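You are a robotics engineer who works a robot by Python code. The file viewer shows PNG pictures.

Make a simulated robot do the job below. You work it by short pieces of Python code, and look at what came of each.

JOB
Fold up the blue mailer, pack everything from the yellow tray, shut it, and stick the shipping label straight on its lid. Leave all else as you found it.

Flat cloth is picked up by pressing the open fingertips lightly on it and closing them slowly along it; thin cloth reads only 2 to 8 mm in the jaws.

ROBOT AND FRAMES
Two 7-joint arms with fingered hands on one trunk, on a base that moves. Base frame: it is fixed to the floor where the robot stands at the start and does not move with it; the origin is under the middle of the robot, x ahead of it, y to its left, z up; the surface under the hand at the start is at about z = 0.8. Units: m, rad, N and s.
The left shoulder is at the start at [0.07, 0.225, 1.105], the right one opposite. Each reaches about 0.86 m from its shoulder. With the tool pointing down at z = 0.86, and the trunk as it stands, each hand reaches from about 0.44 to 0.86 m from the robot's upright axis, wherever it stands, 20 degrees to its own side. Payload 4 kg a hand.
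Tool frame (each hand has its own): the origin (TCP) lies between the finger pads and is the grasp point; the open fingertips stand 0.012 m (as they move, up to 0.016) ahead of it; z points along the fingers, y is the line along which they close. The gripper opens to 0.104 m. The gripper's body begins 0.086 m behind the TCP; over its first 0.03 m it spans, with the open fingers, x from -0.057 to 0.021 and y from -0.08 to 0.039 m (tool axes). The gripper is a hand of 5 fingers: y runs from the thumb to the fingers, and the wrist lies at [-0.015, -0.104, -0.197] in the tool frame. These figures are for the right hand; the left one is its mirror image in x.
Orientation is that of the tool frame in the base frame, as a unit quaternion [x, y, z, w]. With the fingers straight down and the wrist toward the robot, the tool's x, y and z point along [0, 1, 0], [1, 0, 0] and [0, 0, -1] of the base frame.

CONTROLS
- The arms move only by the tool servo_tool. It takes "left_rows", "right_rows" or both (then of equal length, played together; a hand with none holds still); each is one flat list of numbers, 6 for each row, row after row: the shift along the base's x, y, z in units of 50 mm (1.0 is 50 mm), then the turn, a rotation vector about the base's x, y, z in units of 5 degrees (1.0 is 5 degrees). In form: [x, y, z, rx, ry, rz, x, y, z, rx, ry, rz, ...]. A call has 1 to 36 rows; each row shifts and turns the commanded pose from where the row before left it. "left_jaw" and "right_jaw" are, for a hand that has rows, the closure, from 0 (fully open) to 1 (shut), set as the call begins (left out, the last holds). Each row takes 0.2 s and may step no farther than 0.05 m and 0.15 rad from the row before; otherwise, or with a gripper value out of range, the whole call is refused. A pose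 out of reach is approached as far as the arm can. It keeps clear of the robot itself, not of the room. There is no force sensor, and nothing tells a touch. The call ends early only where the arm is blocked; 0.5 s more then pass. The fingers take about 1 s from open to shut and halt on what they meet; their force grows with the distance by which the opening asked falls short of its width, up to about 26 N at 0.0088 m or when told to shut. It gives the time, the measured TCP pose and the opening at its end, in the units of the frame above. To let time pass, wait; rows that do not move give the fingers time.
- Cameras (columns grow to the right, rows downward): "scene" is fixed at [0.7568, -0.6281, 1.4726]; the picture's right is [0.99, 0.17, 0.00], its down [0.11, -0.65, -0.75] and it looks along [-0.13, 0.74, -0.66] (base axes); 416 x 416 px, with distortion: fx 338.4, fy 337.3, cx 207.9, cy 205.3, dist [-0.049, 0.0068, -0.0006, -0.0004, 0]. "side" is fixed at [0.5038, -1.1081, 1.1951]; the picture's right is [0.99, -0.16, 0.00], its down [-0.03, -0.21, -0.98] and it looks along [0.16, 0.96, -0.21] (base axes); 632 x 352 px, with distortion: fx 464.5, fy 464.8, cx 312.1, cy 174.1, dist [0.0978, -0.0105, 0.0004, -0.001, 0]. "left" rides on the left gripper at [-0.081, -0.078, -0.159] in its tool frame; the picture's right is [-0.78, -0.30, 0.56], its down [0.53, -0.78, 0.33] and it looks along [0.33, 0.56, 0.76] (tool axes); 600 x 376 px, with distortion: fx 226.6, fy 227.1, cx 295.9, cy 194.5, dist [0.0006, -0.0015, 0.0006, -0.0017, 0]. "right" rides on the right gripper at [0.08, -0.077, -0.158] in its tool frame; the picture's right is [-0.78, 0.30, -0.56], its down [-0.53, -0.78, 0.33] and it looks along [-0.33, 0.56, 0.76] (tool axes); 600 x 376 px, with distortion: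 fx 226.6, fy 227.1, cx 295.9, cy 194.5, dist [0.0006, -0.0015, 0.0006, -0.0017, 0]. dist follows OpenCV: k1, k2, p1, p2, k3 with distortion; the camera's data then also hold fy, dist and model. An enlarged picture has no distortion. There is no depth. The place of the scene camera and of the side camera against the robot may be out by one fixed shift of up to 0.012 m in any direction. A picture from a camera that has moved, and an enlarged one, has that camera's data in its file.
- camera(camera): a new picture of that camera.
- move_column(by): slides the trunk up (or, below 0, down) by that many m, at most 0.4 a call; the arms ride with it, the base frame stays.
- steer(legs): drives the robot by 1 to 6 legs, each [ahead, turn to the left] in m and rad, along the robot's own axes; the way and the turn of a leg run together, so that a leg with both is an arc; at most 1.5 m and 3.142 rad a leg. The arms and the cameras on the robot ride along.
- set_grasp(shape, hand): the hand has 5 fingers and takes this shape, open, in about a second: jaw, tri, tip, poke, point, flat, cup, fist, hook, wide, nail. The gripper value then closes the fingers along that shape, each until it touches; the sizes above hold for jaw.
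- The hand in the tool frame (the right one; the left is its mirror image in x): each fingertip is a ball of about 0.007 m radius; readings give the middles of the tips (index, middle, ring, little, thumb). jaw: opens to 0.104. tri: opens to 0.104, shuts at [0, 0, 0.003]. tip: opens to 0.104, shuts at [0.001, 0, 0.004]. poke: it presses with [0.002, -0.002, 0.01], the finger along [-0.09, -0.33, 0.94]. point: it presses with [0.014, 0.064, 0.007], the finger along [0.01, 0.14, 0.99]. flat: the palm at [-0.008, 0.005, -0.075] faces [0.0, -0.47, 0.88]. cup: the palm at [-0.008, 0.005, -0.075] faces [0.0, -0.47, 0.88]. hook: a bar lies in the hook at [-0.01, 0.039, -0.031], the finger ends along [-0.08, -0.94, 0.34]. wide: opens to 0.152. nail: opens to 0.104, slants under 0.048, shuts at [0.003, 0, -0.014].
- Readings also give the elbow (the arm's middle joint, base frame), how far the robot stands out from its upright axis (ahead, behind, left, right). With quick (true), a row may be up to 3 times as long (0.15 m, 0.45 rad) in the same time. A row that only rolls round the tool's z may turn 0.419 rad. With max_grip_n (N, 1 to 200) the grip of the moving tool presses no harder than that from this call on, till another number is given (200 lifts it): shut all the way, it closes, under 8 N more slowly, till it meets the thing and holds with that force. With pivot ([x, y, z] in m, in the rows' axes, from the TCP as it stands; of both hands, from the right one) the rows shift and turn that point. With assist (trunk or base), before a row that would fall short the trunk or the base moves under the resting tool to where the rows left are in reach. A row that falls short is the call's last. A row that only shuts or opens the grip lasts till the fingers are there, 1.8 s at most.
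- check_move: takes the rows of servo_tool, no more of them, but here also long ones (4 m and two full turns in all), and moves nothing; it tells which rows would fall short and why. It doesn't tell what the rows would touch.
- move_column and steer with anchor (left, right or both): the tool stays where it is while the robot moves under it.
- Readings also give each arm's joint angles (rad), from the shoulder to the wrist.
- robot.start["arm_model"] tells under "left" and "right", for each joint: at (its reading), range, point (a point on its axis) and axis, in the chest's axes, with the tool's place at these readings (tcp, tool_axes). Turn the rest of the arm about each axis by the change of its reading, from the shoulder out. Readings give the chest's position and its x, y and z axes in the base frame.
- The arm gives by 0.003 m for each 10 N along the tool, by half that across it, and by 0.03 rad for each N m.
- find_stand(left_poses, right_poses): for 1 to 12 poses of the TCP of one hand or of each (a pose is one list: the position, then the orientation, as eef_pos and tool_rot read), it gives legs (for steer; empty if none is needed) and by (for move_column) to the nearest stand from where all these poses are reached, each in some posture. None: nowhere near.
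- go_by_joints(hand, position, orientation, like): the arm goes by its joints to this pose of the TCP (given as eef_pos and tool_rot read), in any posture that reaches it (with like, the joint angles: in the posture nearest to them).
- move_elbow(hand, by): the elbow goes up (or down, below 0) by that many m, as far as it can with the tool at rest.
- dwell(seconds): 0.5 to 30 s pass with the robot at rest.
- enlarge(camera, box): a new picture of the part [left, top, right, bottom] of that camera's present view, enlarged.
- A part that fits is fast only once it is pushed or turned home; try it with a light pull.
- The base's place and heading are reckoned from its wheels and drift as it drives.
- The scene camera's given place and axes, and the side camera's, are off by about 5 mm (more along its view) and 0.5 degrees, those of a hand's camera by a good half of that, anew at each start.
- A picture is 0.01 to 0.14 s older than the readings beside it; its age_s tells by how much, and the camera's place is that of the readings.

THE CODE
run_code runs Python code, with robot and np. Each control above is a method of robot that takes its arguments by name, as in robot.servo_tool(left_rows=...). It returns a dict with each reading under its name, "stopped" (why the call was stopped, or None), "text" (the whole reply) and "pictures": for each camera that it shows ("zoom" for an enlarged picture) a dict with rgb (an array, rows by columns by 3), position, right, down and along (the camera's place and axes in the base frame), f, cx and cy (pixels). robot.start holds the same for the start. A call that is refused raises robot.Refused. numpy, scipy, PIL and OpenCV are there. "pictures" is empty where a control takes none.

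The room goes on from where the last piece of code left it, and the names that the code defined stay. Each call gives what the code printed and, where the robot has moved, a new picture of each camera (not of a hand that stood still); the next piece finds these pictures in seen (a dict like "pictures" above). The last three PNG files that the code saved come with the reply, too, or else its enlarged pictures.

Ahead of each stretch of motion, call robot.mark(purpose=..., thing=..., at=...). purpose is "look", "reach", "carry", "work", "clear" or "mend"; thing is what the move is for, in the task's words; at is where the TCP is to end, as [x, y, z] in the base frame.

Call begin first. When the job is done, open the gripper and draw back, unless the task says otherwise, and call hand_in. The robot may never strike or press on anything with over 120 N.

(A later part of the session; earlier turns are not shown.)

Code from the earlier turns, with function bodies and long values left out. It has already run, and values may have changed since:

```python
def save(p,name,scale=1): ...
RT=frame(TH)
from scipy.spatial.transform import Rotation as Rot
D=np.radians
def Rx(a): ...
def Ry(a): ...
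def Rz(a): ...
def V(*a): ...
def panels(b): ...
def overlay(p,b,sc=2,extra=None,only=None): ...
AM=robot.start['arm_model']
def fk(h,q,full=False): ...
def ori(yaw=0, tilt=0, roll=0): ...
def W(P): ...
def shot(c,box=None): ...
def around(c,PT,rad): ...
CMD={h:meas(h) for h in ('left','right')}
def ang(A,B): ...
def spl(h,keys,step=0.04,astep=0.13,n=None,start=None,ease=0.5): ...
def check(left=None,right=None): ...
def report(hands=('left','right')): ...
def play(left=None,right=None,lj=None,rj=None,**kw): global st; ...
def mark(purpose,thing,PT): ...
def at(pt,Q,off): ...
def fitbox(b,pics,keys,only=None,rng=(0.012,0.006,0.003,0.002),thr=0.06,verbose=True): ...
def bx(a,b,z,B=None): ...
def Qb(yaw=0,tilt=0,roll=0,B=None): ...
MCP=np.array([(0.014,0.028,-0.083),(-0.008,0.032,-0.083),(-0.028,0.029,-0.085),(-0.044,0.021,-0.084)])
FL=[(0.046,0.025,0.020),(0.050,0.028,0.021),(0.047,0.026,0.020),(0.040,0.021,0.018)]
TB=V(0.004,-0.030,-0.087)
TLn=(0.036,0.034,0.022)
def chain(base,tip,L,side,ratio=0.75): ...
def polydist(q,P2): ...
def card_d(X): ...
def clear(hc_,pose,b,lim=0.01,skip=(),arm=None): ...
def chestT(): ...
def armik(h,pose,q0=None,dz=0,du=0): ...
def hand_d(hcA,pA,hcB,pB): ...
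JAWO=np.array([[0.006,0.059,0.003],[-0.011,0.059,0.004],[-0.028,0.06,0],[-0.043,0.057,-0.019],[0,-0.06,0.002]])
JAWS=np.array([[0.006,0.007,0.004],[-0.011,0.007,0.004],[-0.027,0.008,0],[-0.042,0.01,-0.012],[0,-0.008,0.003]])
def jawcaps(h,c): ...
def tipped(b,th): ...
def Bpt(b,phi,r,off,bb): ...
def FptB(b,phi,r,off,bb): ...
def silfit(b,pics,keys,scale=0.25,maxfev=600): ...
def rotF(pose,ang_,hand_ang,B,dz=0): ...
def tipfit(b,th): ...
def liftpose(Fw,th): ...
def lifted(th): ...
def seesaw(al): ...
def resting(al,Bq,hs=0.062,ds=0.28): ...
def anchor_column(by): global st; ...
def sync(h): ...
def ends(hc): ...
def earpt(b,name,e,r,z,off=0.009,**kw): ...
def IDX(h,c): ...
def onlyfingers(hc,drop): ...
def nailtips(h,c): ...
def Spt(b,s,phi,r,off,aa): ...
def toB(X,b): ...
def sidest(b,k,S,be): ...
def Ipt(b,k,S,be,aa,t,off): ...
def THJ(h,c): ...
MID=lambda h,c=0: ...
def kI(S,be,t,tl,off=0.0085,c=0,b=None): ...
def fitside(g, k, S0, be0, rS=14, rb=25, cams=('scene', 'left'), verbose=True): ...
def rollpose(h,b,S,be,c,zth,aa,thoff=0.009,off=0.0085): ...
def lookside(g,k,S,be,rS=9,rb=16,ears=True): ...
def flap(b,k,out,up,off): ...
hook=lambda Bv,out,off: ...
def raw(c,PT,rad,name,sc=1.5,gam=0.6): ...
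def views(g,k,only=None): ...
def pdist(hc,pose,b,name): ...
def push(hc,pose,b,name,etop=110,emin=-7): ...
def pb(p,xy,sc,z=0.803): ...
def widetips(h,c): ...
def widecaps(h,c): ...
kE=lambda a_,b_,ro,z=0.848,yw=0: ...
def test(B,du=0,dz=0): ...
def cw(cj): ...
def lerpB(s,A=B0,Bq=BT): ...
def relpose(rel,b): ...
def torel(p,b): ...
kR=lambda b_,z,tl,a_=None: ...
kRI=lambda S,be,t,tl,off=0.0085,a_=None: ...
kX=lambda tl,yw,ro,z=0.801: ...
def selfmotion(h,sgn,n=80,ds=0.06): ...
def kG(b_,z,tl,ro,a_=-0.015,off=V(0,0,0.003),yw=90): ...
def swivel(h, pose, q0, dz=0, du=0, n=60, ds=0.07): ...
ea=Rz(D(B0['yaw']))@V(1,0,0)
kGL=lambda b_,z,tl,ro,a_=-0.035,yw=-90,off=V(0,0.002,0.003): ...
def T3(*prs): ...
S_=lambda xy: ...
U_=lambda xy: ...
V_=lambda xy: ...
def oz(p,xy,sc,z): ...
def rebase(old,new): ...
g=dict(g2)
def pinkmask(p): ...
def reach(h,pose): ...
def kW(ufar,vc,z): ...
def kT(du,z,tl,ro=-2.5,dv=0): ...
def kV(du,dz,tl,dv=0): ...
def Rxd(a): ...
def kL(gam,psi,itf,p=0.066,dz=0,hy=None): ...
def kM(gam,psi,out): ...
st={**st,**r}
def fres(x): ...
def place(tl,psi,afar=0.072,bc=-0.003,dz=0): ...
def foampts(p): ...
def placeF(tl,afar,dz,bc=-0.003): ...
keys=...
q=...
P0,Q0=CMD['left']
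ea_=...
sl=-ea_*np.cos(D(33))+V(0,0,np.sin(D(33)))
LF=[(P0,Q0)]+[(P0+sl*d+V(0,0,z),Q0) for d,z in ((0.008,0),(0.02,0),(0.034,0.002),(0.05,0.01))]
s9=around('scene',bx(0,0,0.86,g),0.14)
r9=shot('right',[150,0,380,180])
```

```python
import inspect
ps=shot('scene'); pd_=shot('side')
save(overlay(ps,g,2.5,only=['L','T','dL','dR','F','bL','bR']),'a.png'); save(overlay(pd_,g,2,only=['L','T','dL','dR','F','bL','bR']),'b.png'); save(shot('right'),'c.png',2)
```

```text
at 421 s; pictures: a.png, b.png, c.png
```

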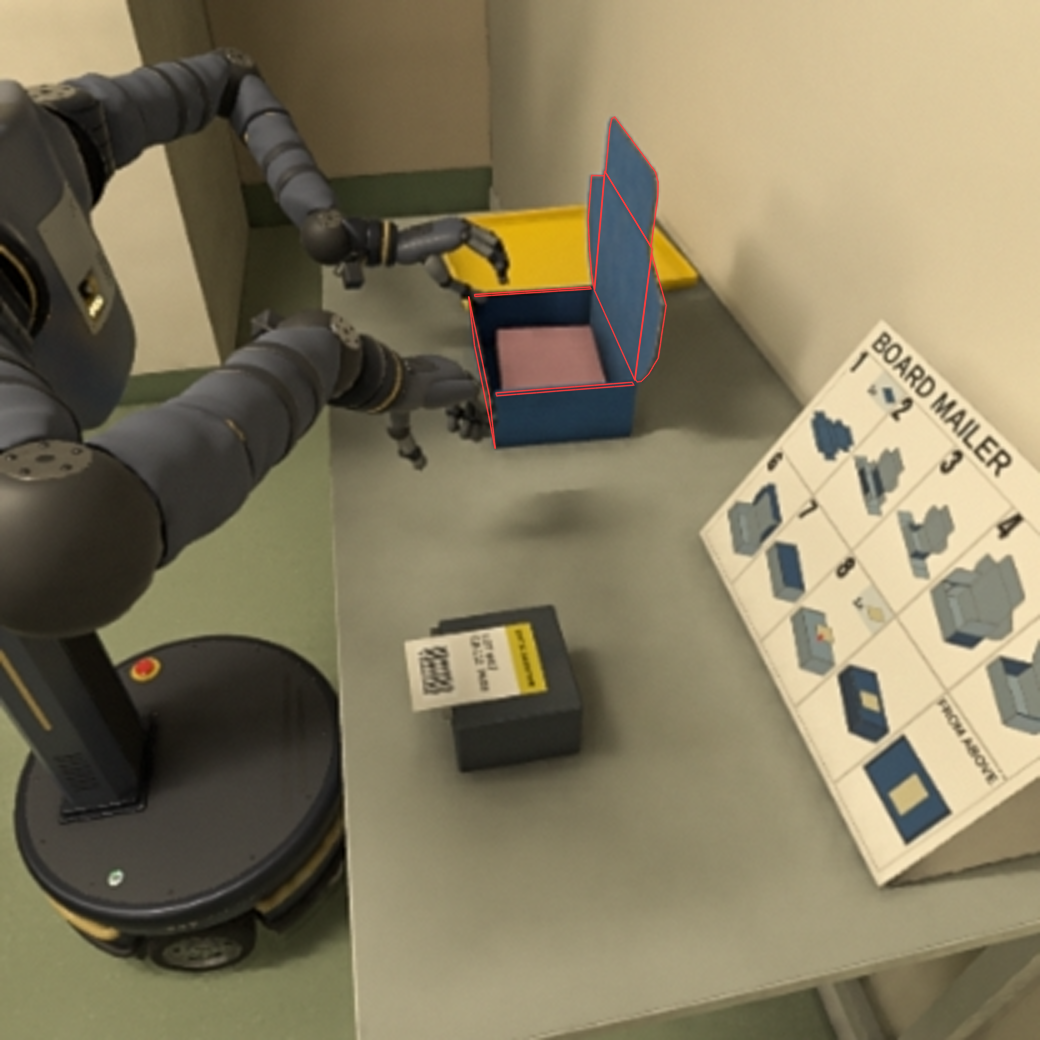

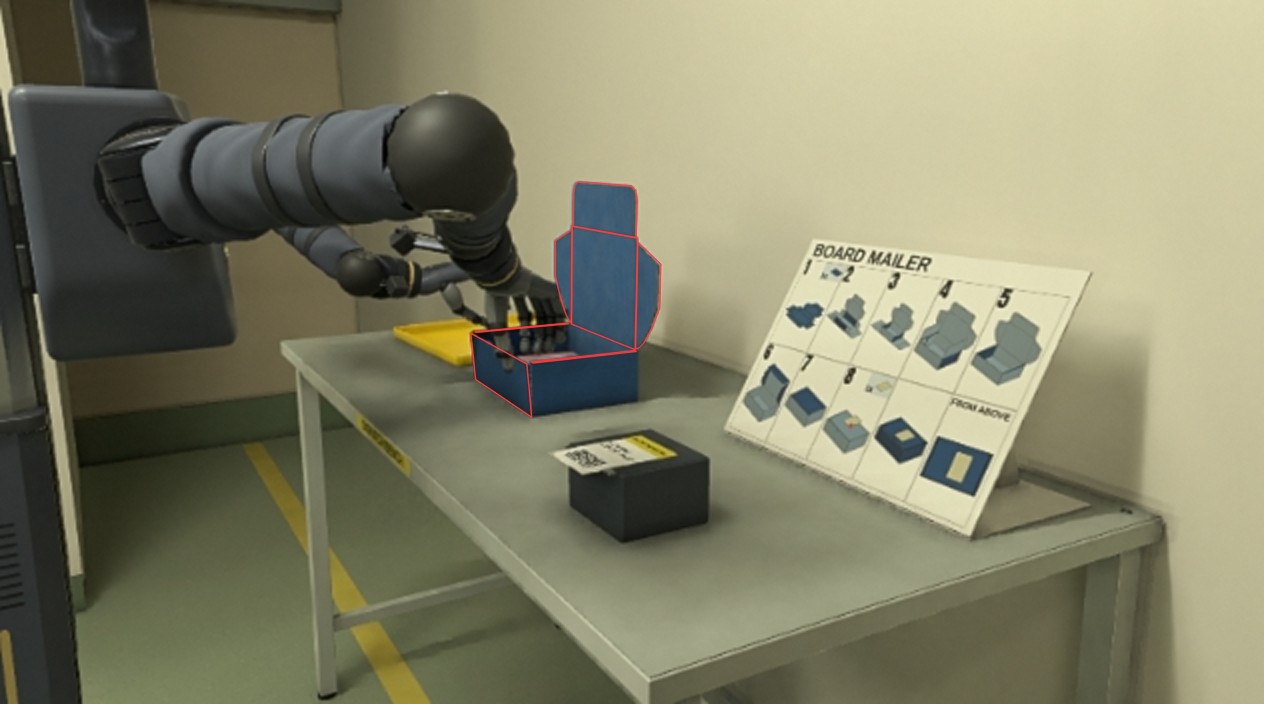

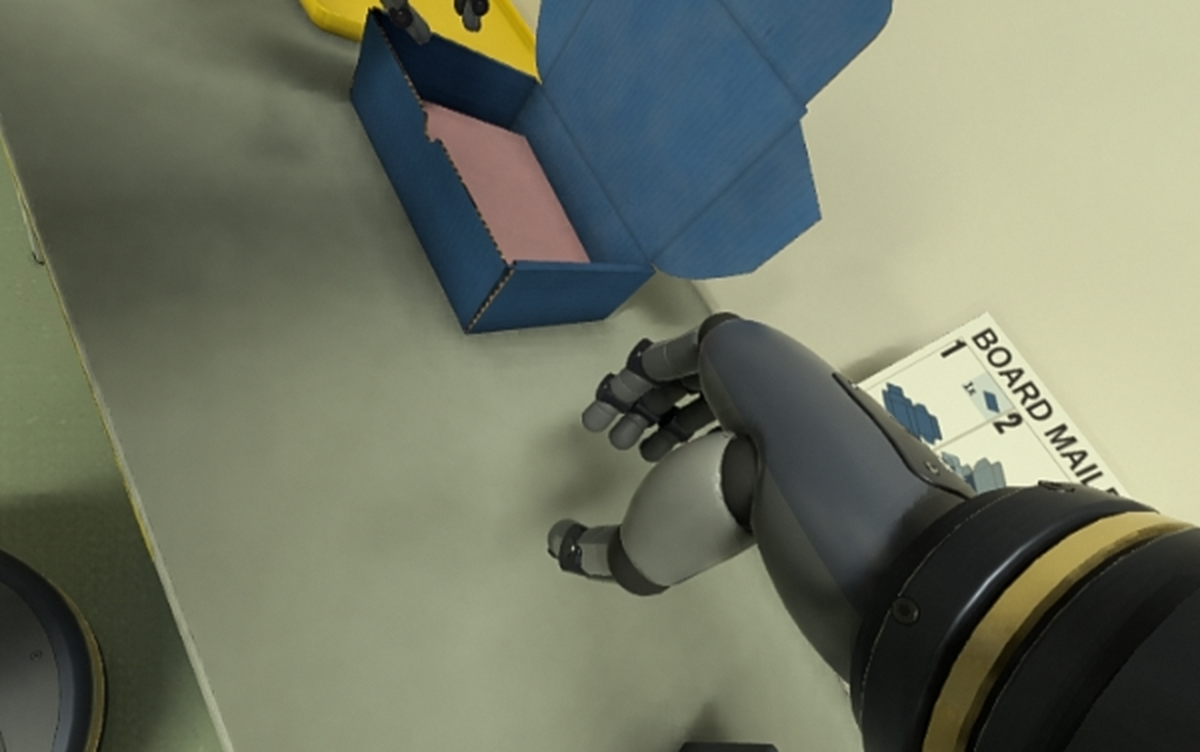

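```python
SG={'left':1,'right':-1}
def HS(h,psi,pitch,B=None,roll=0):
    B=B or g; s=SG[h]; H=np.array([[0,0,-s],[0,s,0],[1,0,0]],float).T
    return Rz(D(B['yaw']))@Ry(D(pitch))@Rz(-s*D(psi))@Rx(s*D(roll))@H
def lidpt(B,s,d,b):
    # point in lid coordinates: s along the lid from its hinge, d inward (toward the box), b lateral (left +)
    (o,e1,e2,n),_=panels(B)['L']; eb_=Rz(D(B['yaw']))@V(0,1,0); return o+s*e2+d*n+b*eb_
def inlid(B,X):
    (o,e1,e2,n),_=panels(B)['L']; eb_=Rz(D(B['yaw']))@V(0,1,0); Y=np.asarray(X)-o; return np.stack([Y@e2,Y@n,Y@eb_],-1)
print(panels(g)['L'][0])
print(MCP,FL,TB,TLn)
for cj in (0,0.3,0.5,1.0):
    T=JAWO+(JAWS-JAWO)*cj
    print(cj,'idx',np.round(chain(MCP[0],T[0],FL[0],V(0,1,-0.2)),3).tolist(),'\n   th',np.round(chain(TB,T[4],TLn,V(0.5,-1,0.2),1.0),3).tolist())
r=robot.check_move(left_rows=[0,0,0.2,0,0,0]); print(r.keys()); print(r['text'])
report()
```

```text
(array([0.81186552, 0.13974319, 0.88499186]), array([-0.04710645, -0.99888987,  0.        ]), array([ 0.02266215, -0.00106872,  0.99974261]), array([-0.99863277,  0.04709433,  0.02268733]))
[[ 0.014  0.028 -0.083]
 [-0.008  0.032 -0.083]
 [-0.028  0.029 -0.085]
 [-0.044  0.021 -0.084]] [(0.046, 0.025, 0.02), (0.05, 0.028, 0.021), (0.047, 0.026, 0.02), (0.04, 0.021, 0.018)] [ 0.004 -0.03  -0.087] (0.036, 0.034, 0.022)
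0 idx [[0.014, 0.028, -0.083], [0.01, 0.044, -0.04], [0.008, 0.052, -0.016], [0.006, 0.059, 0.003]] 
   th [[0.004, -0.03, -0.087], [0.002, -0.042, -0.052], [0.001, -0.053, -0.019], [0.0, -0.06, 0.002]]
0.3 idx [[0.014, 0.028, -0.083], [0.01, 0.046, -0.041], [0.008, 0.048, -0.016], [0.006, 0.043, 0.003]] 
   th [[0.004, -0.03, -0.087], [0.006, -0.042, -0.053], [0.004, -0.046, -0.019], [-0.0, -0.044, 0.002]]
0.5 idx [[0.014, 0.028, -0.083], [0.01, 0.043, -0.04], [0.008, 0.041, -0.015], [0.006, 0.033, 0.004]] 
   th [[0.004, -0.03, -0.087], [0.006, -0.039, -0.052], [0.004, -0.039, -0.018], [0.0, -0.034, 0.003]]
1.0 idx [[0.014, 0.028, -0.083], [0.01, 0.024, -0.037], [0.008, 0.016, -0.014], [0.006, 0.007, 0.004]] 
   th [[0.004, -0.03, -0.087], [0.002, -0.021, -0.052], [0.001, -0.013, -0.019], [0.0, -0.008, 0.003]]
dict_keys(['stopped', 'text', 'every row is in reach', 'left fingertips at the last pose, as now bent (base frame)', 'pictures'])
every row is in reach
left fingertips at the last pose, as now bent (base frame): [[0.551, 0.446, 0.943], [0.546, 0.463, 0.944], [0.539, 0.478, 0.947], [0.528, 0.489, 0.958], [0.52, 0.444, 0.917]]
t 420.6 stopped None chest z 1.1548
  left T [0.6571 0.2262 0.9241] err mm [-0.5 -0.6  0.5] rot deg [-0.3  0.1  0.1] gap 0.0245 q [1.489, 1.072, -2.054, 2.201, 2.772, 1.112, -1.227] elb [0.33 0.51 1.13]
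    tips tool [[-0.0061, 0.0206, 0.0032], [0.0115, 0.02, 0.0038], [0.0286, 0.0195, -0.0001], [0.0418, 0.0215, -0.0118], [-0.0001, -0.0206, 0.0027]]
  right T [ 0.5432 -0.1361  0.9365] err mm [1.2 0.8 0.4] rot deg [ 0.5 -0.5 -0.2] gap 0.0402 q [1.822, 1.124, -2.033, 2.37, 0.805, -0.702, 0.96] elb [ 0.33 -0.51  1.19]
    tips tool [[0.0055, 0.0282, 0.0041], [-0.0103, 0.0281, 0.0044], [-0.0261, 0.0295, 0.0006], [-0.0433, 0.0308, -0.0127], [0.0003, -0.0297, 0.003]]
at 421 s; pictures: scene, side
```

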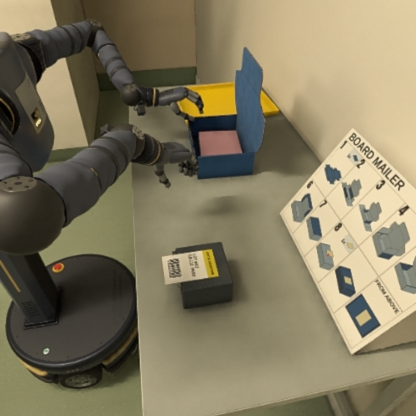

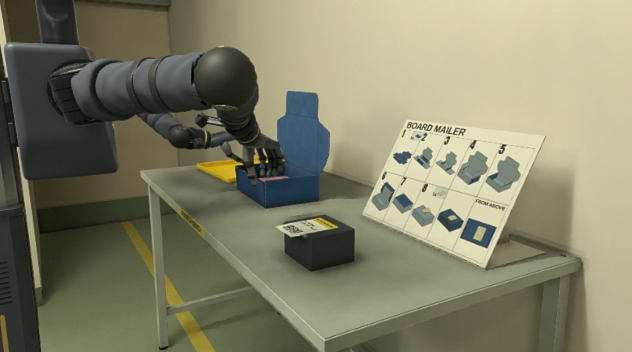

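```python
pl=shot('left'); pr=shot('right')
g1=fitbox(g,[pl,pr],['u','v','yaw','L','T','dL','dR'],only=['L','T','dL','dR','F','SR'],rng=(0.006,0.003,0.002))
g2=fitbox(g,[around('scene',V(0.78,0.144,0.95),0.28),around('side',V(0.78,0.144,0.96),0.2)],['u','v','yaw','L','T','dL','dR'],only=['L','T','dL','dR','F','SR'],rng=(0.006,0.003,0.002))
save(overlay(pl,g,2,only=['L','T','dL','dR','F','bL','bR']),'a.png'); save(overlay(pr,g,2,only=['L','T','dL','dR','F','bL','bR']),'b.png')
CJ=0.45
def hookpose(h,phi,psi,pitch=20,sq=0,s=0.128,B=None,out=0,fwd=0,zc=-0.017):
    B=B or g; sg=SG[h]; Q=HS(h,psi,pitch,B); ref=V(-0.003*(-sg),0.0335,zc)
    E=lidpt(B,s,0.0737*np.sin(D(phi))+fwd,sg*(0.1227+0.0737*np.cos(D(phi))-sq+out)); return at(E,Q,ref)
def pinchpose(h,th,phi=98,d=0.048,s=0.132,psi=20,pitch=20,B=None,dn=0):
    B=dict(B or g); B['L']=th-(B['B']-90); sg=SG[h]
    return (lidpt(B,s,d*np.sin(D(phi)),sg*(0.1227+d*np.cos(D(phi))))-V(0,0,dn),HS(h,psi,pitch,B))
for h in ('left','right'):
    k='d'+h[0].upper(); caps=jawcaps(h,CJ)
    for nm_,p in (('pre',hookpose(h,0,28,out=0.024)),('hook',hookpose(h,0,28)),('15',hookpose(h,15,26)),('30',hookpose(h,30,24)),('45',hookpose(h,45,22)),('60',hookpose(h,60,20)),('pinch',pinchpose(h,-1.3))):
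        print(h,nm_,np.round(p[0],3),np.round(inlid(g,p[0]),3),clear(caps,p,g,0.008) if nm_ in('pre','hook') else '',[ (f,round(1000*pdist(caps,p,dict(g,**{k:f}),k)[0]),str(pdist(caps,p,dict(g,**{k:f}),k)[1])) for f in ({'pre':[0],'hook':[0],'pinch':[55,60,65,70]}.get(nm_) or [int(nm_)])])
    for th in (0,25,50):
        p=pinchpose(h,th); B=dict(g,L=th+0.8,dL=98,dR=98); q,e,arm=armik(h,p)
        print(h,th,np.round(p[0],3),clear(jawcaps(h,0.97),p,B,0.012,arm=arm),np.round(q,2),round(e,4))
for th in (0,50): print(hand_d(jawcaps('left',.97),pinchpose('left',th),jawcaps('right',.97),pinchpose('right',th)))
```

```text
{'u': 0.7214, 'v': 0.1443, 'yaw': -2.7, 'L': 2.3, 'T': -12.0, 'dL': -1.4, 'dR': 5.2} n 231 med |r| mm 0.74
{'u': 0.7235, 'v': 0.1465, 'yaw': -2.8, 'L': -0.3, 'T': 0.9, 'dL': 0.5, 'dR': 2.0} n 287 med |r| mm 0.57
left pre [0.824 0.322 1.016] [ 0.131 -0.     0.183] ['dL/th2 5'] [(0, 5, 'th2')]
left hook [0.823 0.298 1.016] [ 0.131 -0.     0.159] ['L/th2 5', 'dL/ring_f2 -4', 'dL/idx1 2'] [(0, -4, 'ring_f2')]
left 15 [0.805 0.297 1.016] [0.131 0.018 0.156]  [(15, -4, 'ring_f2')]
left 30 [0.788 0.29  1.016] [0.13  0.034 0.149]  [(30, -4, 'ring_f2')]
left 45 [0.773 0.279 1.016] [0.13  0.048 0.137]  [(45, -5, 'ring_f2')]
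left 60 [0.762 0.264 1.016] [0.129 0.059 0.122]  [(60, -7, 'ring_f2')]
left pinch [0.773 0.258 1.018] [0.132 0.048 0.116]  [(55, -8, 'ring_f2'), (60, -7, 'ring_f2'), (65, -6, 'lit2'), (70, 0, 'lit2')]
left 0 [0.77  0.258 1.017] ['dL/th1 -8', 'dL/th2 -5'] [ 0.46 -0.02  0.04  1.92  2.86  1.16 -1.53] 0.0056
left 25 [0.719 0.26  0.985] ['dL/th1 -5', 'dL/th2 -4'] [ 0.28  0.26 -0.14  2.08  2.86  1.19 -1.22] 0.0136
left 50 [0.686 0.262 0.933] ['eFL/lit2 6', 'dL/th1 -3', 'dL/idx2 -3', 'SL/lit2 3', 'SL/lit1 10', 'bL/lit2 3', 'bL/lit1 10', 'IL/lit2 3'] [ 0.38  0.84 -0.69  2.12  2.86  1.23 -0.45] 0.0088
right pre [ 0.807 -0.043  1.016] [ 0.131 -0.    -0.183] ['dR/th2 5'] [(0, 5, 'th2')]
right hook [ 0.808 -0.019  1.016] [ 0.131 -0.    -0.159] ['L/th2 5', 'dR/ring_f2 -4', 'dR/idx1 2'] [(0, -4, 'ring_f2')]
right 15 [ 0.79  -0.016  1.016] [ 0.131  0.018 -0.156]  [(15, -4, 'ring_f2')]
right 30 [ 0.774 -0.008  1.016] [ 0.13   0.034 -0.149]  [(30, -4, 'ring_f2')]
right 45 [0.76  0.005 1.016] [ 0.13   0.048 -0.137]  [(45, -5, 'ring_f2')]
right 60 [0.751 0.02  1.016] [ 0.129  0.059 -0.122]  [(60, -7, 'ring_f2')]
right pinch [0.762 0.026 1.018] [ 0.132  0.048 -0.116]  [(55, -8, 'ring_f2'), (60, -7, 'ring_f2'), (65, -6, 'lit2'), (70, 0, 'lit2')]
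right 0 [0.759 0.026 1.017] ['dR/th1 -8', 'dR/th2 -5'] [ 0.68 -0.22 -0.71  1.56 -0.78 -1.53  2.36] 0.0
right 25 [0.708 0.029 0.985] ['dR/th1 -5', 'dR/th2 -4'] [ 0.49 -0.23 -0.75  1.7  -0.91 -1.53  2.35] 0.0
right 50 [0.675 0.03  0.933] ['eFR/lit2 6', 'dR/th1 -3', 'dR/idx2 -3', 'SR/lit2 3', 'SR/lit1 10', 'bR/lit2 3', 'bR/lit1 10', 'IR/lit2 4'] [ 0.32 -0.21 -0.79  1.73 -1.01 -1.46  2.42] 0.0
wrist/wrist 85
wrist/wrist 85
at 421 s; pictures: a.png, b.png
```

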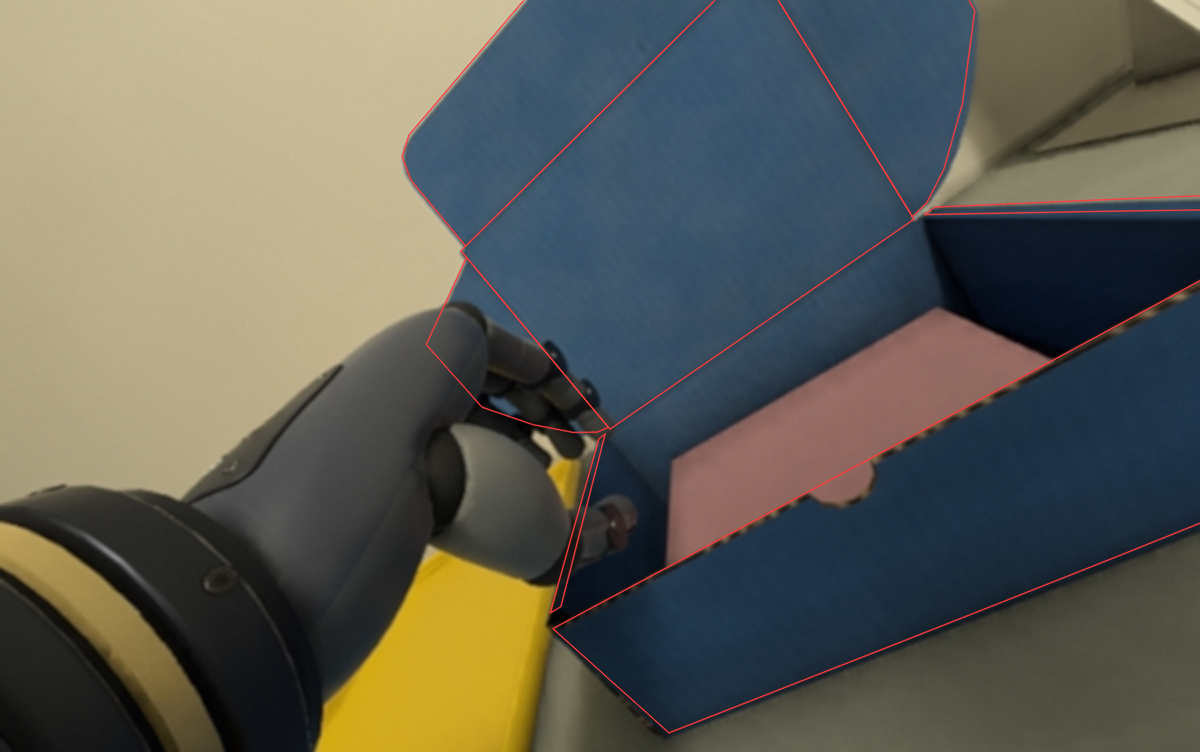

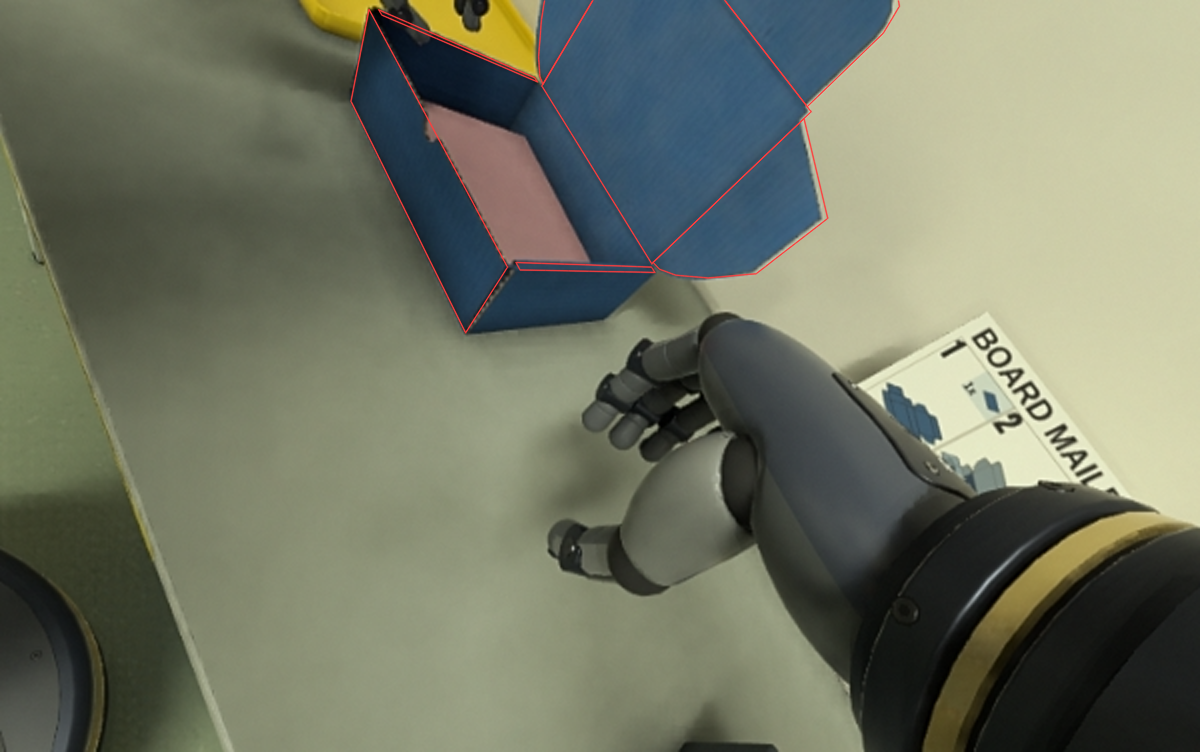

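```python
def jsweep(h,q0,q1,n=12,B=None,c=CJ):
    cT,Rc=chestT()
    for t in np.linspace(0,1,n+1):
        q=np.array(q0)*(1-t)+np.array(q1)*t; P,Q,pts,_=fk(h,q,True); pose=(cT+Rc@P,Rc@Q); arm=(cT+Rc@pts[3],cT+Rc@pts[5])
        print('%.2f'%t,np.round(pose[0],3),'z',np.round(pose[1][:,2],2),'elb',np.round(arm[0],2),'wr',np.round(arm[1],2),clear(jawcaps(h,c),pose,B or g,0.04,arm=arm))
stL=hookpose('left',0,26,out=0.03,fwd=0.10); stR=hookpose('right',0,26,out=0.03,fwd=0.10)
for q0 in ([0.2,0.2,0,1.9,0,-0.8,1.5],[0.4,0.5,-0.5,1.9,0,-0.8,1.8]):
    qL,e,arm=armik('left',stL,q0); print(np.round(qL,2),e,np.round(arm,2))
    jsweep('left',st['left_joint angles'],qL)
```

```text
[ 0.34  0.3   0.15  2.03  0.19 -1.17  1.61] 5.444213882558292e-06 [[0.29 0.33 0.87]
 [0.51 0.34 1.08]]
0.00 [0.658 0.227 0.923] z [ 0.67 -0.02 -0.74] elb [0.33 0.51 1.13] wr [0.45 0.25 1.  ] ['F/th2 4', 'F/th1 19', 'bL/th2 39', 'IL/th2 39']
0.08 [0.663 0.129 0.984] z [ 0.71 -0.38 -0.59] elb [0.35 0.5  1.12] wr [0.46 0.23 1.02] []
0.17 [0.641 0.052 1.042] z [ 0.61 -0.67 -0.43] elb [0.36 0.48 1.1 ] wr [0.47 0.2  1.03] []
0.25 [ 0.607 -0.002  1.091] z [ 0.44 -0.85 -0.3 ] elb [0.37 0.47 1.07] wr [0.48 0.18 1.05] []
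0.33 [ 0.575 -0.034  1.127] z [ 0.26 -0.94 -0.23] elb [0.38 0.45 1.05] wr [0.49 0.17 1.07] []
0.42 [ 0.555 -0.049  1.149] z [ 0.14 -0.97 -0.22] elb [0.38 0.44 1.03] wr [0.5  0.16 1.09] []
0.50 [ 0.555 -0.05   1.162] z [ 0.09 -0.97 -0.24] elb [0.38 0.42 1.  ] wr [0.5  0.16 1.11] []
0.58 [ 0.575 -0.038  1.167] z [ 0.11 -0.96 -0.26] elb [0.37 0.41 0.98] wr [0.51 0.17 1.12] []
0.67 [ 0.613 -0.008  1.165] z [ 0.19 -0.94 -0.28] elb [0.36 0.39 0.95] wr [0.52 0.19 1.13] []
0.75 [0.66  0.044 1.154] z [ 0.32 -0.91 -0.28] elb [0.35 0.38 0.93] wr [0.52 0.22 1.13] []
0.83 [0.704 0.12  1.128] z [ 0.49 -0.83 -0.27] elb [0.33 0.36 0.9 ] wr [0.53 0.25 1.12] []
0.92 [0.732 0.22  1.083] z [ 0.66 -0.7  -0.27] elb [0.31 0.34 0.88] wr [0.52 0.29 1.11] []
1.00 [0.725 0.333 1.018] z [ 0.82 -0.48 -0.31] elb [0.29 0.33 0.87] wr [0.51 0.34 1.08] []
[ 0.33  0.43  0.07  2.03  0.2  -1.15  1.76] 5.542438163669351e-06 [[0.28 0.36 0.88]
 [0.51 0.34 1.08]]
0.00 [0.658 0.227 0.923] z [ 0.67 -0.02 -0.74] elb [0.33 0.51 1.13] wr [0.45 0.25 1.  ] ['F/th2 4', 'F/th1 19', 'bL/th2 39', 'IL/th2 39']
0.08 [0.662 0.135 0.98 ] z [ 0.71 -0.38 -0.6 ] elb [0.35 0.5  1.12] wr [0.46 0.23 1.01] []
0.17 [0.643 0.062 1.034] z [ 0.61 -0.66 -0.44] elb [0.36 0.49 1.1 ] wr [0.47 0.21 1.03] []
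0.25 [0.611 0.011 1.079] z [ 0.44 -0.84 -0.32] elb [0.36 0.48 1.08] wr [0.48 0.19 1.05] []
0.33 [ 0.581 -0.02   1.11 ] z [ 0.26 -0.93 -0.25] elb [0.37 0.46 1.05] wr [0.49 0.18 1.06] []
0.42 [ 0.563 -0.035  1.128] z [ 0.14 -0.96 -0.24] elb [0.37 0.45 1.03] wr [0.5  0.17 1.08] []
0.50 [ 0.562 -0.037  1.136] z [ 0.07 -0.96 -0.26] elb [0.37 0.44 1.01] wr [0.5  0.18 1.09] []
0.58 [ 0.58  -0.026  1.137] z [ 0.08 -0.95 -0.3 ] elb [0.36 0.43 0.98] wr [0.51 0.19 1.11] []
0.67 [0.614 0.002 1.132] z [ 0.15 -0.94 -0.32] elb [0.35 0.42 0.96] wr [0.52 0.2  1.11] []
0.75 [0.658 0.05  1.121] z [ 0.28 -0.91 -0.32] elb [0.34 0.4  0.94] wr [0.52 0.23 1.12] []
0.83 [0.701 0.123 1.1  ] z [ 0.45 -0.84 -0.3 ] elb [0.32 0.39 0.92] wr [0.52 0.26 1.11] []
0.92 [0.728 0.219 1.066] z [ 0.64 -0.71 -0.29] elb [0.3  0.38 0.9 ] wr [0.52 0.3  1.1 ] []
1.00 [0.725 0.333 1.018] z [ 0.82 -0.48 -0.31] elb [0.28 0.36 0.88] wr [0.51 0.34 1.08] []
at 421 s; pictures: none, as the robot has not moved
```

```python
def selfscan(h,pose,q0,n=70,ds=0.08,every=7):
    rg=np.array(AM[h]['range']); c,Rc=chestT(); P0,Q0=Rc.T@(pose[0]-c),Rc.T@pose[1]; q=np.array(q0,float)
    def step(q):
        p,R,pts,axs=fk(h,q,True); J=np.vstack([np.cross(axs,p-pts).T,0.3*axs.T]); e=np.r_[P0-p,0.3*Rot.from_matrix(Q0@R.T).as_rotvec()]; return J,e,pts
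    for _ in range(80):
        J,e,pts=step(q); dq=J.T@np.linalg.solve(J@J.T+1e-5*np.eye(6),e); q=q+dq*min(1,0.1/max(1e-9,abs(dq).max()))
    out=[]
    for sgn in (1,-1):
        qq=q.copy(); last=None; o=[]
        for i in range(n):
            J,e,pts=step(qq); o.append((qq.copy(),c+Rc@pts[3],np.minimum(qq-rg[:,0],rg[:,1]-qq).min()))
            nv=np.linalg.svd(J)[2][-1]; nv*=(np.sign(nv@last) if last is not None else sgn*np.sign(nv[2])); last=nv; qq=qq+ds*nv+np.linalg.pinv(J)@e
        out=o[::-1]+out if sgn==1 else out+o[1:]
    for qq,el,m in out[::every]:
        if m>-0.35: print('   ',np.round(qq,2),np.round(el,2),'margin %.2f'%m)
qn=st['left_joint angles']
for nm_,p in (('now',CMD['left']),('hook',hookpose('left',0,26)),('pinch0',pinchpose('left',0,psi=15)),('pinch50',pinchpose('left',50,psi=15)),('tuck0',(bx(-0.05,0.0,1.04,g),Qb(0,5,0,g))),('tuck1',(bx(-0.05,0.0,0.93,g),Qb(0,35,0,g)))):
    print(nm_); selfscan('left',p,qn,n=50)
```

```text
now
    [ 0.03  0.31 -0.09  2.2   3.21  0.82 -2.91] [0.19 0.32 0.84] margin -0.34
    [ 0.09  0.59 -0.28  2.2   3.06  0.83 -2.5 ] [0.21 0.4  0.88] margin -0.19
    [ 0.23  0.84 -0.54  2.2   2.93  0.87 -2.12] [0.23 0.47 0.94] margin -0.07
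    [ 0.49  1.02 -0.87  2.2   2.85  0.93 -1.81] [0.26 0.5  1.  ] margin 0.01
    [ 0.81  1.1  -1.26  2.2   2.81  0.99 -1.59] [0.28 0.51 1.05] margin 0.05
    [ 1.15  1.12 -1.66  2.2   2.78  1.04 -1.41] [0.31 0.52 1.09] margin 0.08
    [ 1.49  1.07 -2.06  2.2   2.77  1.1  -1.23] [0.33 0.51 1.13] margin 0.09
    [ 1.8   0.94 -2.44  2.2   2.78  1.18 -1.01] [0.36 0.49 1.19] margin 0.09
    [ 2.01  0.7  -2.76  2.2   2.81  1.29 -0.71] [0.4  0.44 1.25] margin -0.19
hook
    [ 0.86 -0.46  0.8   1.68  2.99  1.   -2.42] [0.4  0.09 0.97] margin -0.13
    [ 0.69 -0.24  0.47  1.68  3.06  1.03 -2.07] [0.38 0.16 0.92] margin -0.20
    [ 0.6   0.04  0.17  1.68  3.14  1.04 -1.71] [0.36 0.24 0.89] margin -0.28
pinch0
    [ 0.7  -0.72  0.67  1.91  2.69  0.84 -2.27] [0.34 0.02 0.97] margin -0.32
    [ 0.54 -0.47  0.36  1.91  2.68  0.97 -1.94] [0.33 0.08 0.91] margin -0.07
    [ 0.46 -0.17  0.09  1.91  2.71  1.11 -1.59] [0.33 0.17 0.87] margin 0.15
    [ 0.48  0.16 -0.16  1.91  2.81  1.24 -1.24] [0.33 0.28 0.87] margin 0.06
    [ 0.57  0.46 -0.43  1.91  2.93  1.33 -0.91] [0.34 0.37 0.91] margin -0.07
    [ 0.76  0.69 -0.76  1.91  3.06  1.38 -0.6 ] [0.35 0.43 0.98] margin -0.20
    [ 1.03  0.84 -1.13  1.91  3.18  1.38 -0.34] [0.37 0.46 1.04] margin -0.31
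pinch50
    [ 0.2  -0.59  0.4   2.11  2.89  0.79 -2.12] [0.24 0.05 0.89] margin -0.19
    [ 0.11 -0.31  0.18  2.11  2.78  0.89 -1.72] [0.22 0.13 0.84] margin 0.08
    [ 0.08  0.01 -0.03  2.11  2.72  1.02 -1.34] [0.21 0.23 0.83] margin 0.14
    [ 0.13  0.34 -0.25  2.11  2.73  1.16 -0.98] [0.22 0.33 0.85] margin 0.13
    [ 0.27  0.64 -0.52  2.11  2.79  1.29 -0.64] [0.25 0.42 0.9 ] margin 0.07
    [ 0.51  0.85 -0.86  2.11  2.87  1.38 -0.36] [0.28 0.47 0.96] margin -0.01
    [ 0.81  0.96 -1.24  2.11  2.95  1.43 -0.13] [0.31 0.49 1.02] margin -0.09
    [ 1.15  0.99 -1.63  2.11  3.02  1.46  0.07] [0.34 0.49 1.07] margin -0.16
    [ 1.47  0.94 -2.03  2.11  3.11  1.48  0.27] [0.37 0.48 1.13] margin -0.24
    [ 1.76  0.8  -2.4   2.11  3.21  1.48  0.52] [0.4  0.45 1.19] margin -0.34
tuck0
    [ 0.82 -0.18 -0.07  1.93  3.    2.02 -3.17] [0.42 0.17 0.95] margin -0.16
tuck1
    [ 0.15 -0.16 -0.11  2.16  3.01  1.06 -3.19] [0.23 0.17 0.84] margin -0.19
    [ 0.22  0.16 -0.31  2.16  2.99  1.11 -2.8 ] [0.25 0.27 0.84] margin -0.13
    [ 0.36  0.46 -0.55  2.16  3.    1.16 -2.42] [0.28 0.36 0.88] margin -0.14
    [ 0.59  0.69 -0.86  2.16  3.02  1.2  -2.09] [0.32 0.43 0.94] margin -0.16
    [ 0.89  0.82 -1.22  2.16  3.05  1.23 -1.8 ] [0.35 0.46 1.01] margin -0.18
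    [ 1.21  0.85 -1.59  2.16  3.08  1.25 -1.56] [0.38 0.46 1.07] margin -0.21
    [ 1.54  0.81 -1.97  2.16  3.11  1.26 -1.31] [0.4  0.45 1.14] margin -0.25
    [ 1.83  0.66 -2.32  2.16  3.15  1.26 -1.02] [0.42 0.42 1.21] margin -0.29
    [ 2.05  0.43 -2.62  2.16  3.2   1.25 -0.69] [0.44 0.36 1.28] margin -0.34
at 421 s; pictures: none, as the robot has not moved
```

```python
from scipy.optimize import minimize
def fkT(h,q,dz=0):
    cT,Rc=chestT(); cT=cT+V(0,0,dz); P,Q,pts,_=fk(h,q,True); return (cT+Rc@P,Rc@Q),(cT+Rc@pts[3],cT+Rc@pts[5])
def legcost(h,qs,dz,n=8):
    L_=0;A=0;E=0;pen=0;last=None
    for a,b in zip(qs[:-1],qs[1:]):
        for t in np.linspace(0,1,n+1):
            p,arm=fkT(h,a*(1-t)+b*t,dz); pen+=max(0,p[0][0]-0.74)**2+max(0,0.98-p[0][2])**2
            if last is not None: L_+=np.linalg.norm(p[0]-last[0][0]); A+=ang(p[1],last[0][1]); E+=np.linalg.norm(arm[0]-last[1][0])
            last=(p,arm)
    return L_,A,E,pen
q0=np.array(st['left_joint angles']); rg=np.array(AM['left']['range']); RES={}
for dz in (0.10,0.15):
    stL=hookpose('left',0,26,out=0.035,fwd=0.11)
    qL,e,arm=armik('left',stL,[0.2,0.3,0,1.9,0,-0.6,1.6],dz=dz); print('dz',dz,np.round(qL,2),np.round(arm,2))
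    def f(x):
        L_,A,E,pen=legcost('left',[q0,x,qL],dz,6); return L_+0.08*A+0.3*E+200*pen
    best=None
    for x0 in ([0.5,0.6,-0.6,2.0,2.4,0.2,-1.0],[0.3,0.4,0,2.0,1.5,0.0,0.2]):
        s=minimize(f,x0,method='L-BFGS-B',bounds=[(a+0.1,b-0.1) for a,b in rg],options=dict(maxiter=25))
        if best is None or s.fun<best.fun: best=s
    RES[dz]=(best.x,qL); print(np.round(best.x,2),np.round(legcost('left',[q0,best.x,qL],dz),3))
    for a,b in ((q0,best.x),(best.x,qL)):
        for t in np.linspace(0,1,6):
            p,arm=fkT('left',a*(1-t)+b*t,dz); print('   ',np.round(p[0],3),np.round(p[1][:,2],2),np.round(arm[0],2))
```

```text
dz 0.1 [ 0.13  0.27  0.15  1.93  0.17 -0.87  1.61] [[0.22 0.32 0.94]
 [0.5  0.34 1.08]]
[-0.49  1.57  0.04  2.02  1.91  0.19  0.36] [0.255 2.068 0.669 0.   ]
    [0.658 0.227 1.023] [ 0.67 -0.02 -0.74] [0.33 0.51 1.23]
    [0.661 0.223 1.034] [ 0.7  -0.31 -0.65] [0.29 0.52 1.19]
    [0.656 0.258 1.046] [ 0.71 -0.46 -0.53] [0.24 0.54 1.17]
    [0.644 0.3   1.055] [ 0.69 -0.55 -0.47] [0.2  0.55 1.18]
    [0.63  0.328 1.059] [ 0.61 -0.62 -0.49] [0.17 0.55 1.21]
    [0.621 0.333 1.056] [ 0.47 -0.68 -0.56] [0.18 0.56 1.24]
    [0.621 0.333 1.056] [ 0.47 -0.68 -0.56] [0.18 0.56 1.24]
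    [0.619 0.328 1.057] [ 0.47 -0.74 -0.49] [0.15 0.54 1.17]
    [0.632 0.328 1.048] [ 0.51 -0.74 -0.45] [0.14 0.51 1.09]
    [0.657 0.332 1.035] [ 0.59 -0.69 -0.41] [0.15 0.46 1.02]
    [0.688 0.337 1.024] [ 0.71 -0.61 -0.36] [0.18 0.4  0.97]
    [0.716 0.338 1.018] [ 0.82 -0.48 -0.31] [0.22 0.32 0.94]
dz 0.15 [ 0.07  0.25  0.14  1.83  0.15 -0.71  1.6 ] [[0.21 0.31 0.99]
 [0.5  0.34 1.08]]
[-0.47  1.56 -0.    2.01  2.06  0.18  0.16] [0.27  2.03  0.669 0.   ]
    [0.658 0.227 1.073] [ 0.67 -0.02 -0.74] [0.33 0.51 1.28]
    [0.659 0.224 1.076] [ 0.68 -0.29 -0.67] [0.29 0.52 1.24]
    [0.655 0.259 1.083] [ 0.69 -0.43 -0.58] [0.24 0.54 1.22]
    [0.644 0.303 1.088] [ 0.67 -0.51 -0.53] [0.2  0.55 1.23]
    [0.629 0.334 1.091] [ 0.6  -0.58 -0.55] [0.17 0.55 1.26]
    [0.619 0.342 1.089] [ 0.47 -0.64 -0.61] [0.18 0.56 1.29]
    [0.619 0.342 1.089] [ 0.47 -0.64 -0.61] [0.18 0.56 1.29]
    [0.621 0.338 1.091] [ 0.49 -0.71 -0.51] [0.15 0.54 1.21]
    [0.633 0.338 1.079] [ 0.53 -0.72 -0.45] [0.14 0.51 1.14]
    [0.657 0.34  1.058] [ 0.61 -0.69 -0.4 ] [0.15 0.46 1.07]
    [0.688 0.342 1.037] [ 0.71 -0.61 -0.35] [0.17 0.39 1.02]
    [0.716 0.338 1.018] [ 0.82 -0.48 -0.31] [0.21 0.31 0.99]
at 421 s; pictures: none, as the robot has not moved
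```

```python
qL=RES[0.10][1]; qR0=[0.3,0.2,-0.3,1.7,-0.6,-1.2,2.0]
for dz in (0.10,0.14):
  print('dz',dz)
  for h,nm_,p in (('left','hook',hookpose('left',0,26)),('left','pinch0',pinchpose('left',0,psi=15)),('left','pinch50',pinchpose('left',50,psi=15)),('left','tuck0',(bx(-0.05,0.0,1.04,g),Qb(0,5,0,g))),('left','tuck1',(bx(-0.05,0.0,0.93,g),Qb(0,35,0,g))),
     ('right','hook',hookpose('right',0,26)),('right','pinch0',pinchpose('right',0,psi=15)),('right','pinch50',pinchpose('right',50,psi=15)),('right','label',(V(0.495,-0.384,0.875),ori(0,65,0))),('right','place',(bx(-0.045,0,0.90,g),Qb(0,55,0,g)))):
    q,e,arm=armik(h,p,qL if h=='left' else qR0,dz=dz); print('  ',h,nm_,np.round(q,2),round(e,4),np.round(arm[0],2))
```

```text
dz 0.1
   left hook [ 0.44  0.18  0.02  1.55  0.01 -0.77  1.66] 0.0 [0.32 0.29 0.97]
   left pinch0 [ 0.29  0.06 -0.09  1.79 -0.46 -0.94  1.94] 0.0 [0.28 0.25 0.95]
   left pinch50 [-0.04  0.01 -0.03  1.9  -0.55 -0.72  2.  ] 0.0 [0.17 0.23 0.92]
   left tuck0 [ 1.08  0.69 -1.05  1.95  0.66 -1.48  0.99] 0.0 [0.4  0.42 1.14]
   left tuck1 [ 0.2   0.45 -0.59  1.98 -0.35 -0.88  0.87] 0.0 [0.24 0.36 0.96]
   right hook [ 0.53 -0.14 -0.53  1.42 -0.75 -1.1   2.41] 0.0 [ 0.35 -0.17  0.98]
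   right pinch0 [ 0.54 -0.25 -0.72  1.36 -0.97 -1.41  2.58] 0.0 [ 0.34 -0.13  0.99]
   right pinch50 [ 0.24 -0.23 -0.78  1.45 -1.17 -1.36  2.71] 0.0 [ 0.26 -0.14  0.95]
   right label [-0.32  1.17 -0.85  1.75 -1.71 -1.32  2.65] 0.0 [ 0.14 -0.52  1.12]
   right place [ 0.51 -0.2  -1.24  1.09 -1.22 -1.23  1.7 ] 0.0 [ 0.33 -0.14  0.98]
dz 0.14
   left hook [ 0.4   0.16  0.03  1.47 -0.01 -0.66  1.65] 0.0 [0.31 0.28 1.  ]
   left pinch0 [ 0.25  0.03 -0.07  1.71 -0.51 -0.82  1.98] 0.0 [0.26 0.24 0.98]
   left pinch50 [-0.06 -0.05  0.02  1.79 -0.62 -0.58  2.04] 0.0 [0.17 0.21 0.96]
   left tuck0 [ 0.93  0.65 -0.97  1.93  0.54 -1.45  0.93] 0.0 [0.39 0.42 1.14]
   left tuck1 [ 0.14  0.41 -0.58  1.88 -0.44 -0.77  0.91] 0.0 [0.22 0.35 0.99]
   right hook [ 0.49 -0.16 -0.51  1.34 -0.83 -1.    2.48] 0.0 [ 0.34 -0.16  1.02]
   right pinch0 [ 0.5  -0.25 -0.71  1.27 -1.01 -1.34  2.67] 0.0 [ 0.33 -0.13  1.02]
   right pinch50 [ 0.23 -0.23 -0.77  1.33 -1.21 -1.31  2.82] 0.0 [ 0.25 -0.14  0.99]
   right label [-0.21  1.08 -0.96  1.59 -1.75 -1.34  2.71] 0.0 [ 0.15 -0.51  1.13]
   right place [ 0.51 -0.24 -1.27  0.91 -1.28 -1.22  1.85] 0.0 [ 0.33 -0.13  1.02]
at 421 s; pictures: none, as the robot has not moved
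```

```python
def gbj(h,pose,like):
    global st
    r=robot.go_by_joints(hand=h,position=[float(a) for a in W(pose[0])],orientation=[float(a) for a in Rot.from_matrix(RT@pose[1]).as_quat()],like=[float(a) for a in like])
    st={**st,**r}; CMD[h]=(pose[0].copy(),pose[1].copy()); print('gbj',r['stopped'],r['text'][:200]); return r
qv,qL=RES[0.10]; via=fkT('left',qv,0.10)[0]; stL=hookpose('left',0,26,out=0.035,fwd=0.11)
mark('reach','dust flaps of the lid',stL[0])
z0=st['chest position'][2]
r=robot.move_column(by=0.10); st={**st,**r}; dzc=st['chest position'][2]-z0; print('rose',dzc,r['stopped'])
for h in ('left','right'): CMD[h]=(CMD[h][0]+V(0,0,0.10),CMD[h][1])
gbj('left',via,qv); qq=np.array(st['left_joint angles']); print(np.round(qq,2),np.round(qv,2))
L_,A,E,pen=legcost('left',[qq,qL],0); print(L_,A,E,pen)
if L_<0.25 and pen==0: gbj('left',stL,qL)
report(); sync('left'); sync('right')
```

```text
rose 0.10089999999999999 None
gbj None time_s: 426.7
left_eef_pos: [0.4615, 0.5334, 1.0566]
left_tool_rot: [0.437, 0.767, -0.037, 0.469]
left_finger_gap: 0.0245
left_shape: wide
left_fingertips: [[-0.0061, 0.0206, 0.0032], [0.0115, 0.02, 0
[-0.55  1.65  0.03  2.01  1.84  0.29  0.48] [-0.49  1.57  0.04  2.02  1.91  0.19  0.36]
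0.11251755931746829 0.9670532708262181 0.46073030043661456 0
gbj None time_s: 430.2
left_eef_pos: [0.5478, 0.5727, 1.017]
left_tool_rot: [0.003, 0.807, -0.094, 0.583]
left_finger_gap: 0.0245
left_shape: wide
left_fingertips: [[-0.0061, 0.0206, 0.0032], [0.0115, 0.02, 0.
t 430.2 stopped None chest z 1.2665
  left T [0.7167 0.3383 1.017 ] err mm [ 1.   0.  -1.1] rot deg [-0.  -0.3 -0.3] gap 0.0245 q [-1.18, 2.304, 0.333, 1.909, 2.88, 1.005, 0.873] elb [0.38 0.47 1.33]
    tips tool [[-0.0061, 0.0206, 0.0032], [0.0115, 0.02, 0.0038], [0.0286, 0.0195, -0.0001], [0.0418, 0.0215, -0.0118], [-0.0001, -0.0206, 0.0027]]
  right T [ 0.5434 -0.1372  1.0363] err mm [ 1.5 -0.3  0.2] rot deg [ 0.6 -0.4 -0.2] gap 0.0402 q [1.752, 1.127, -1.998, 2.363, 0.764, -0.705, 0.962] elb [ 0.33 -0.51  1.29]
    tips tool [[0.0055, 0.0282, 0.0041], [-0.0103, 0.0281, 0.0044], [-0.0261, 0.0295, 0.0006], [-0.0433, 0.0308, -0.0127], [0.0003, -0.0297, 0.003]]
cmd offset left [ 0.2 -0.   0.1]
cmd offset right [ 1.1  0.7 -0.2]
at 430 s; pictures: scene, right, left, side
```

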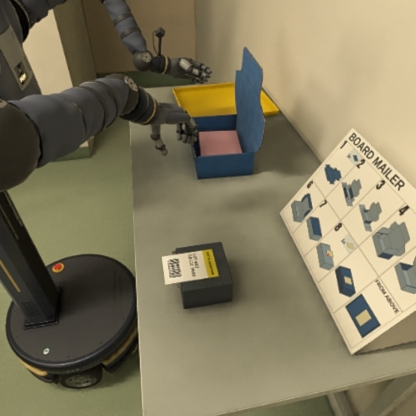

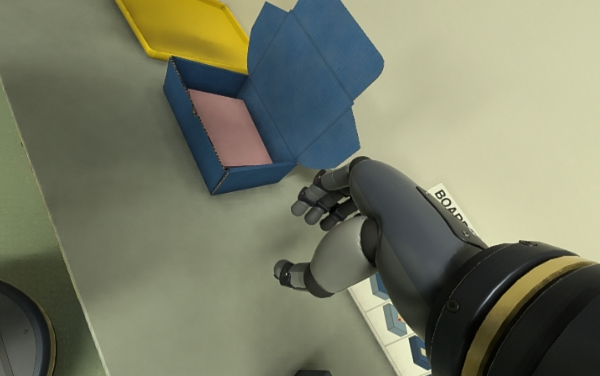

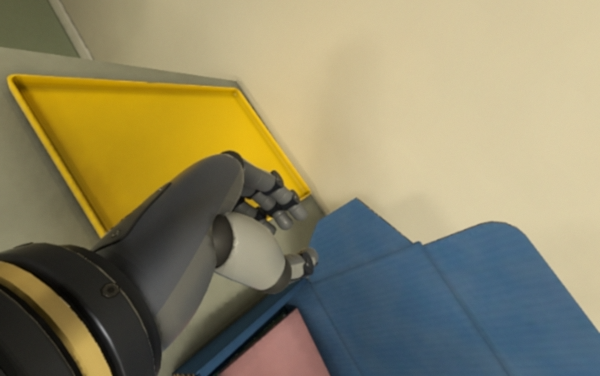

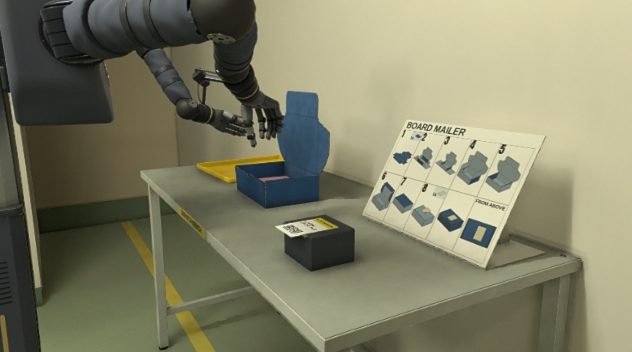

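```python
print(st['text'][:3000])
print({k:v for k,v in st.items() if k not in('pictures','text') and 'fingertips' not in k})
selfscan('left',CMD['left'],st['left_joint angles'],n=90,every=5)
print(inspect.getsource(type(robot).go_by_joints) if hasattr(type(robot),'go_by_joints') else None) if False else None
```

```text
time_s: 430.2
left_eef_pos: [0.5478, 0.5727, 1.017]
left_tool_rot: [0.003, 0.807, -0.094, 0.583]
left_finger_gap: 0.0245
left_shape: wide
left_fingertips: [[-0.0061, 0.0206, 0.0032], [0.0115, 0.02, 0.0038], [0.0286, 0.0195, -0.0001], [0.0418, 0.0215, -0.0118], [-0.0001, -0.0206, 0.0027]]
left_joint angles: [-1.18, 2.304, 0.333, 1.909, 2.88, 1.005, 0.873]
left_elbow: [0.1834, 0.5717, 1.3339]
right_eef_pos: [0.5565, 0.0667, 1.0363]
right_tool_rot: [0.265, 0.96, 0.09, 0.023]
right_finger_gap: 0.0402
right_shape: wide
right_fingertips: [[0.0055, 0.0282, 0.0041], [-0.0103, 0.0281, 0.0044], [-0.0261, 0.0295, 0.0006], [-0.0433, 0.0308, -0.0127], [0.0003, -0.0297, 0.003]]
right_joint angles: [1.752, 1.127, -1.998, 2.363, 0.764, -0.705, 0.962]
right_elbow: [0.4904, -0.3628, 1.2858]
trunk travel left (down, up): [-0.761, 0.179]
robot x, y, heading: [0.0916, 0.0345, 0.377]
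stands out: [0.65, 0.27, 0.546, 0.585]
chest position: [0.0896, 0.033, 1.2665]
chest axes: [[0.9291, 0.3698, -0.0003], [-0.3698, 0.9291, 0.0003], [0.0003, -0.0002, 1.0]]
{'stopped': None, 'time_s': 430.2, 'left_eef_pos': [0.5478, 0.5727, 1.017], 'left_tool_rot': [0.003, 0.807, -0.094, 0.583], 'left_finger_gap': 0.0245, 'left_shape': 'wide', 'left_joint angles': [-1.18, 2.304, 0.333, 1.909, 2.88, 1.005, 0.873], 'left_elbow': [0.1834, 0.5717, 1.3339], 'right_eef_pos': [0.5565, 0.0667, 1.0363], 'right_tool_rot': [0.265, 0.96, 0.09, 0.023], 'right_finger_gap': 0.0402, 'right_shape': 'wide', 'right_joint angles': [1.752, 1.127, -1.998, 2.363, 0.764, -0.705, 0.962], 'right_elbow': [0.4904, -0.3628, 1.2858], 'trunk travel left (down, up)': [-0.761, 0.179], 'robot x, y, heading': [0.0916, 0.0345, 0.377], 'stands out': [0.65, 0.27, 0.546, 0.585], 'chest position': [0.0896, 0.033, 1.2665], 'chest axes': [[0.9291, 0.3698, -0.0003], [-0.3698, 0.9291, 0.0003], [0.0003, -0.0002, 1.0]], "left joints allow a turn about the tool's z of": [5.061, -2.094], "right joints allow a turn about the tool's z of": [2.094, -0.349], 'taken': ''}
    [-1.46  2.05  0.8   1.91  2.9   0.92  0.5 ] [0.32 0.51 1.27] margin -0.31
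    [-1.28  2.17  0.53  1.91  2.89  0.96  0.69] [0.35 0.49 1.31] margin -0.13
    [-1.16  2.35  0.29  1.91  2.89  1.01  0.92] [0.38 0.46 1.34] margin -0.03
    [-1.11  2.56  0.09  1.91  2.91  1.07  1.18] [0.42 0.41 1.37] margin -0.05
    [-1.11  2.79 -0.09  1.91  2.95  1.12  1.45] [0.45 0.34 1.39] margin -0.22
at 430 s; pictures: none, as the robot has not moved
```

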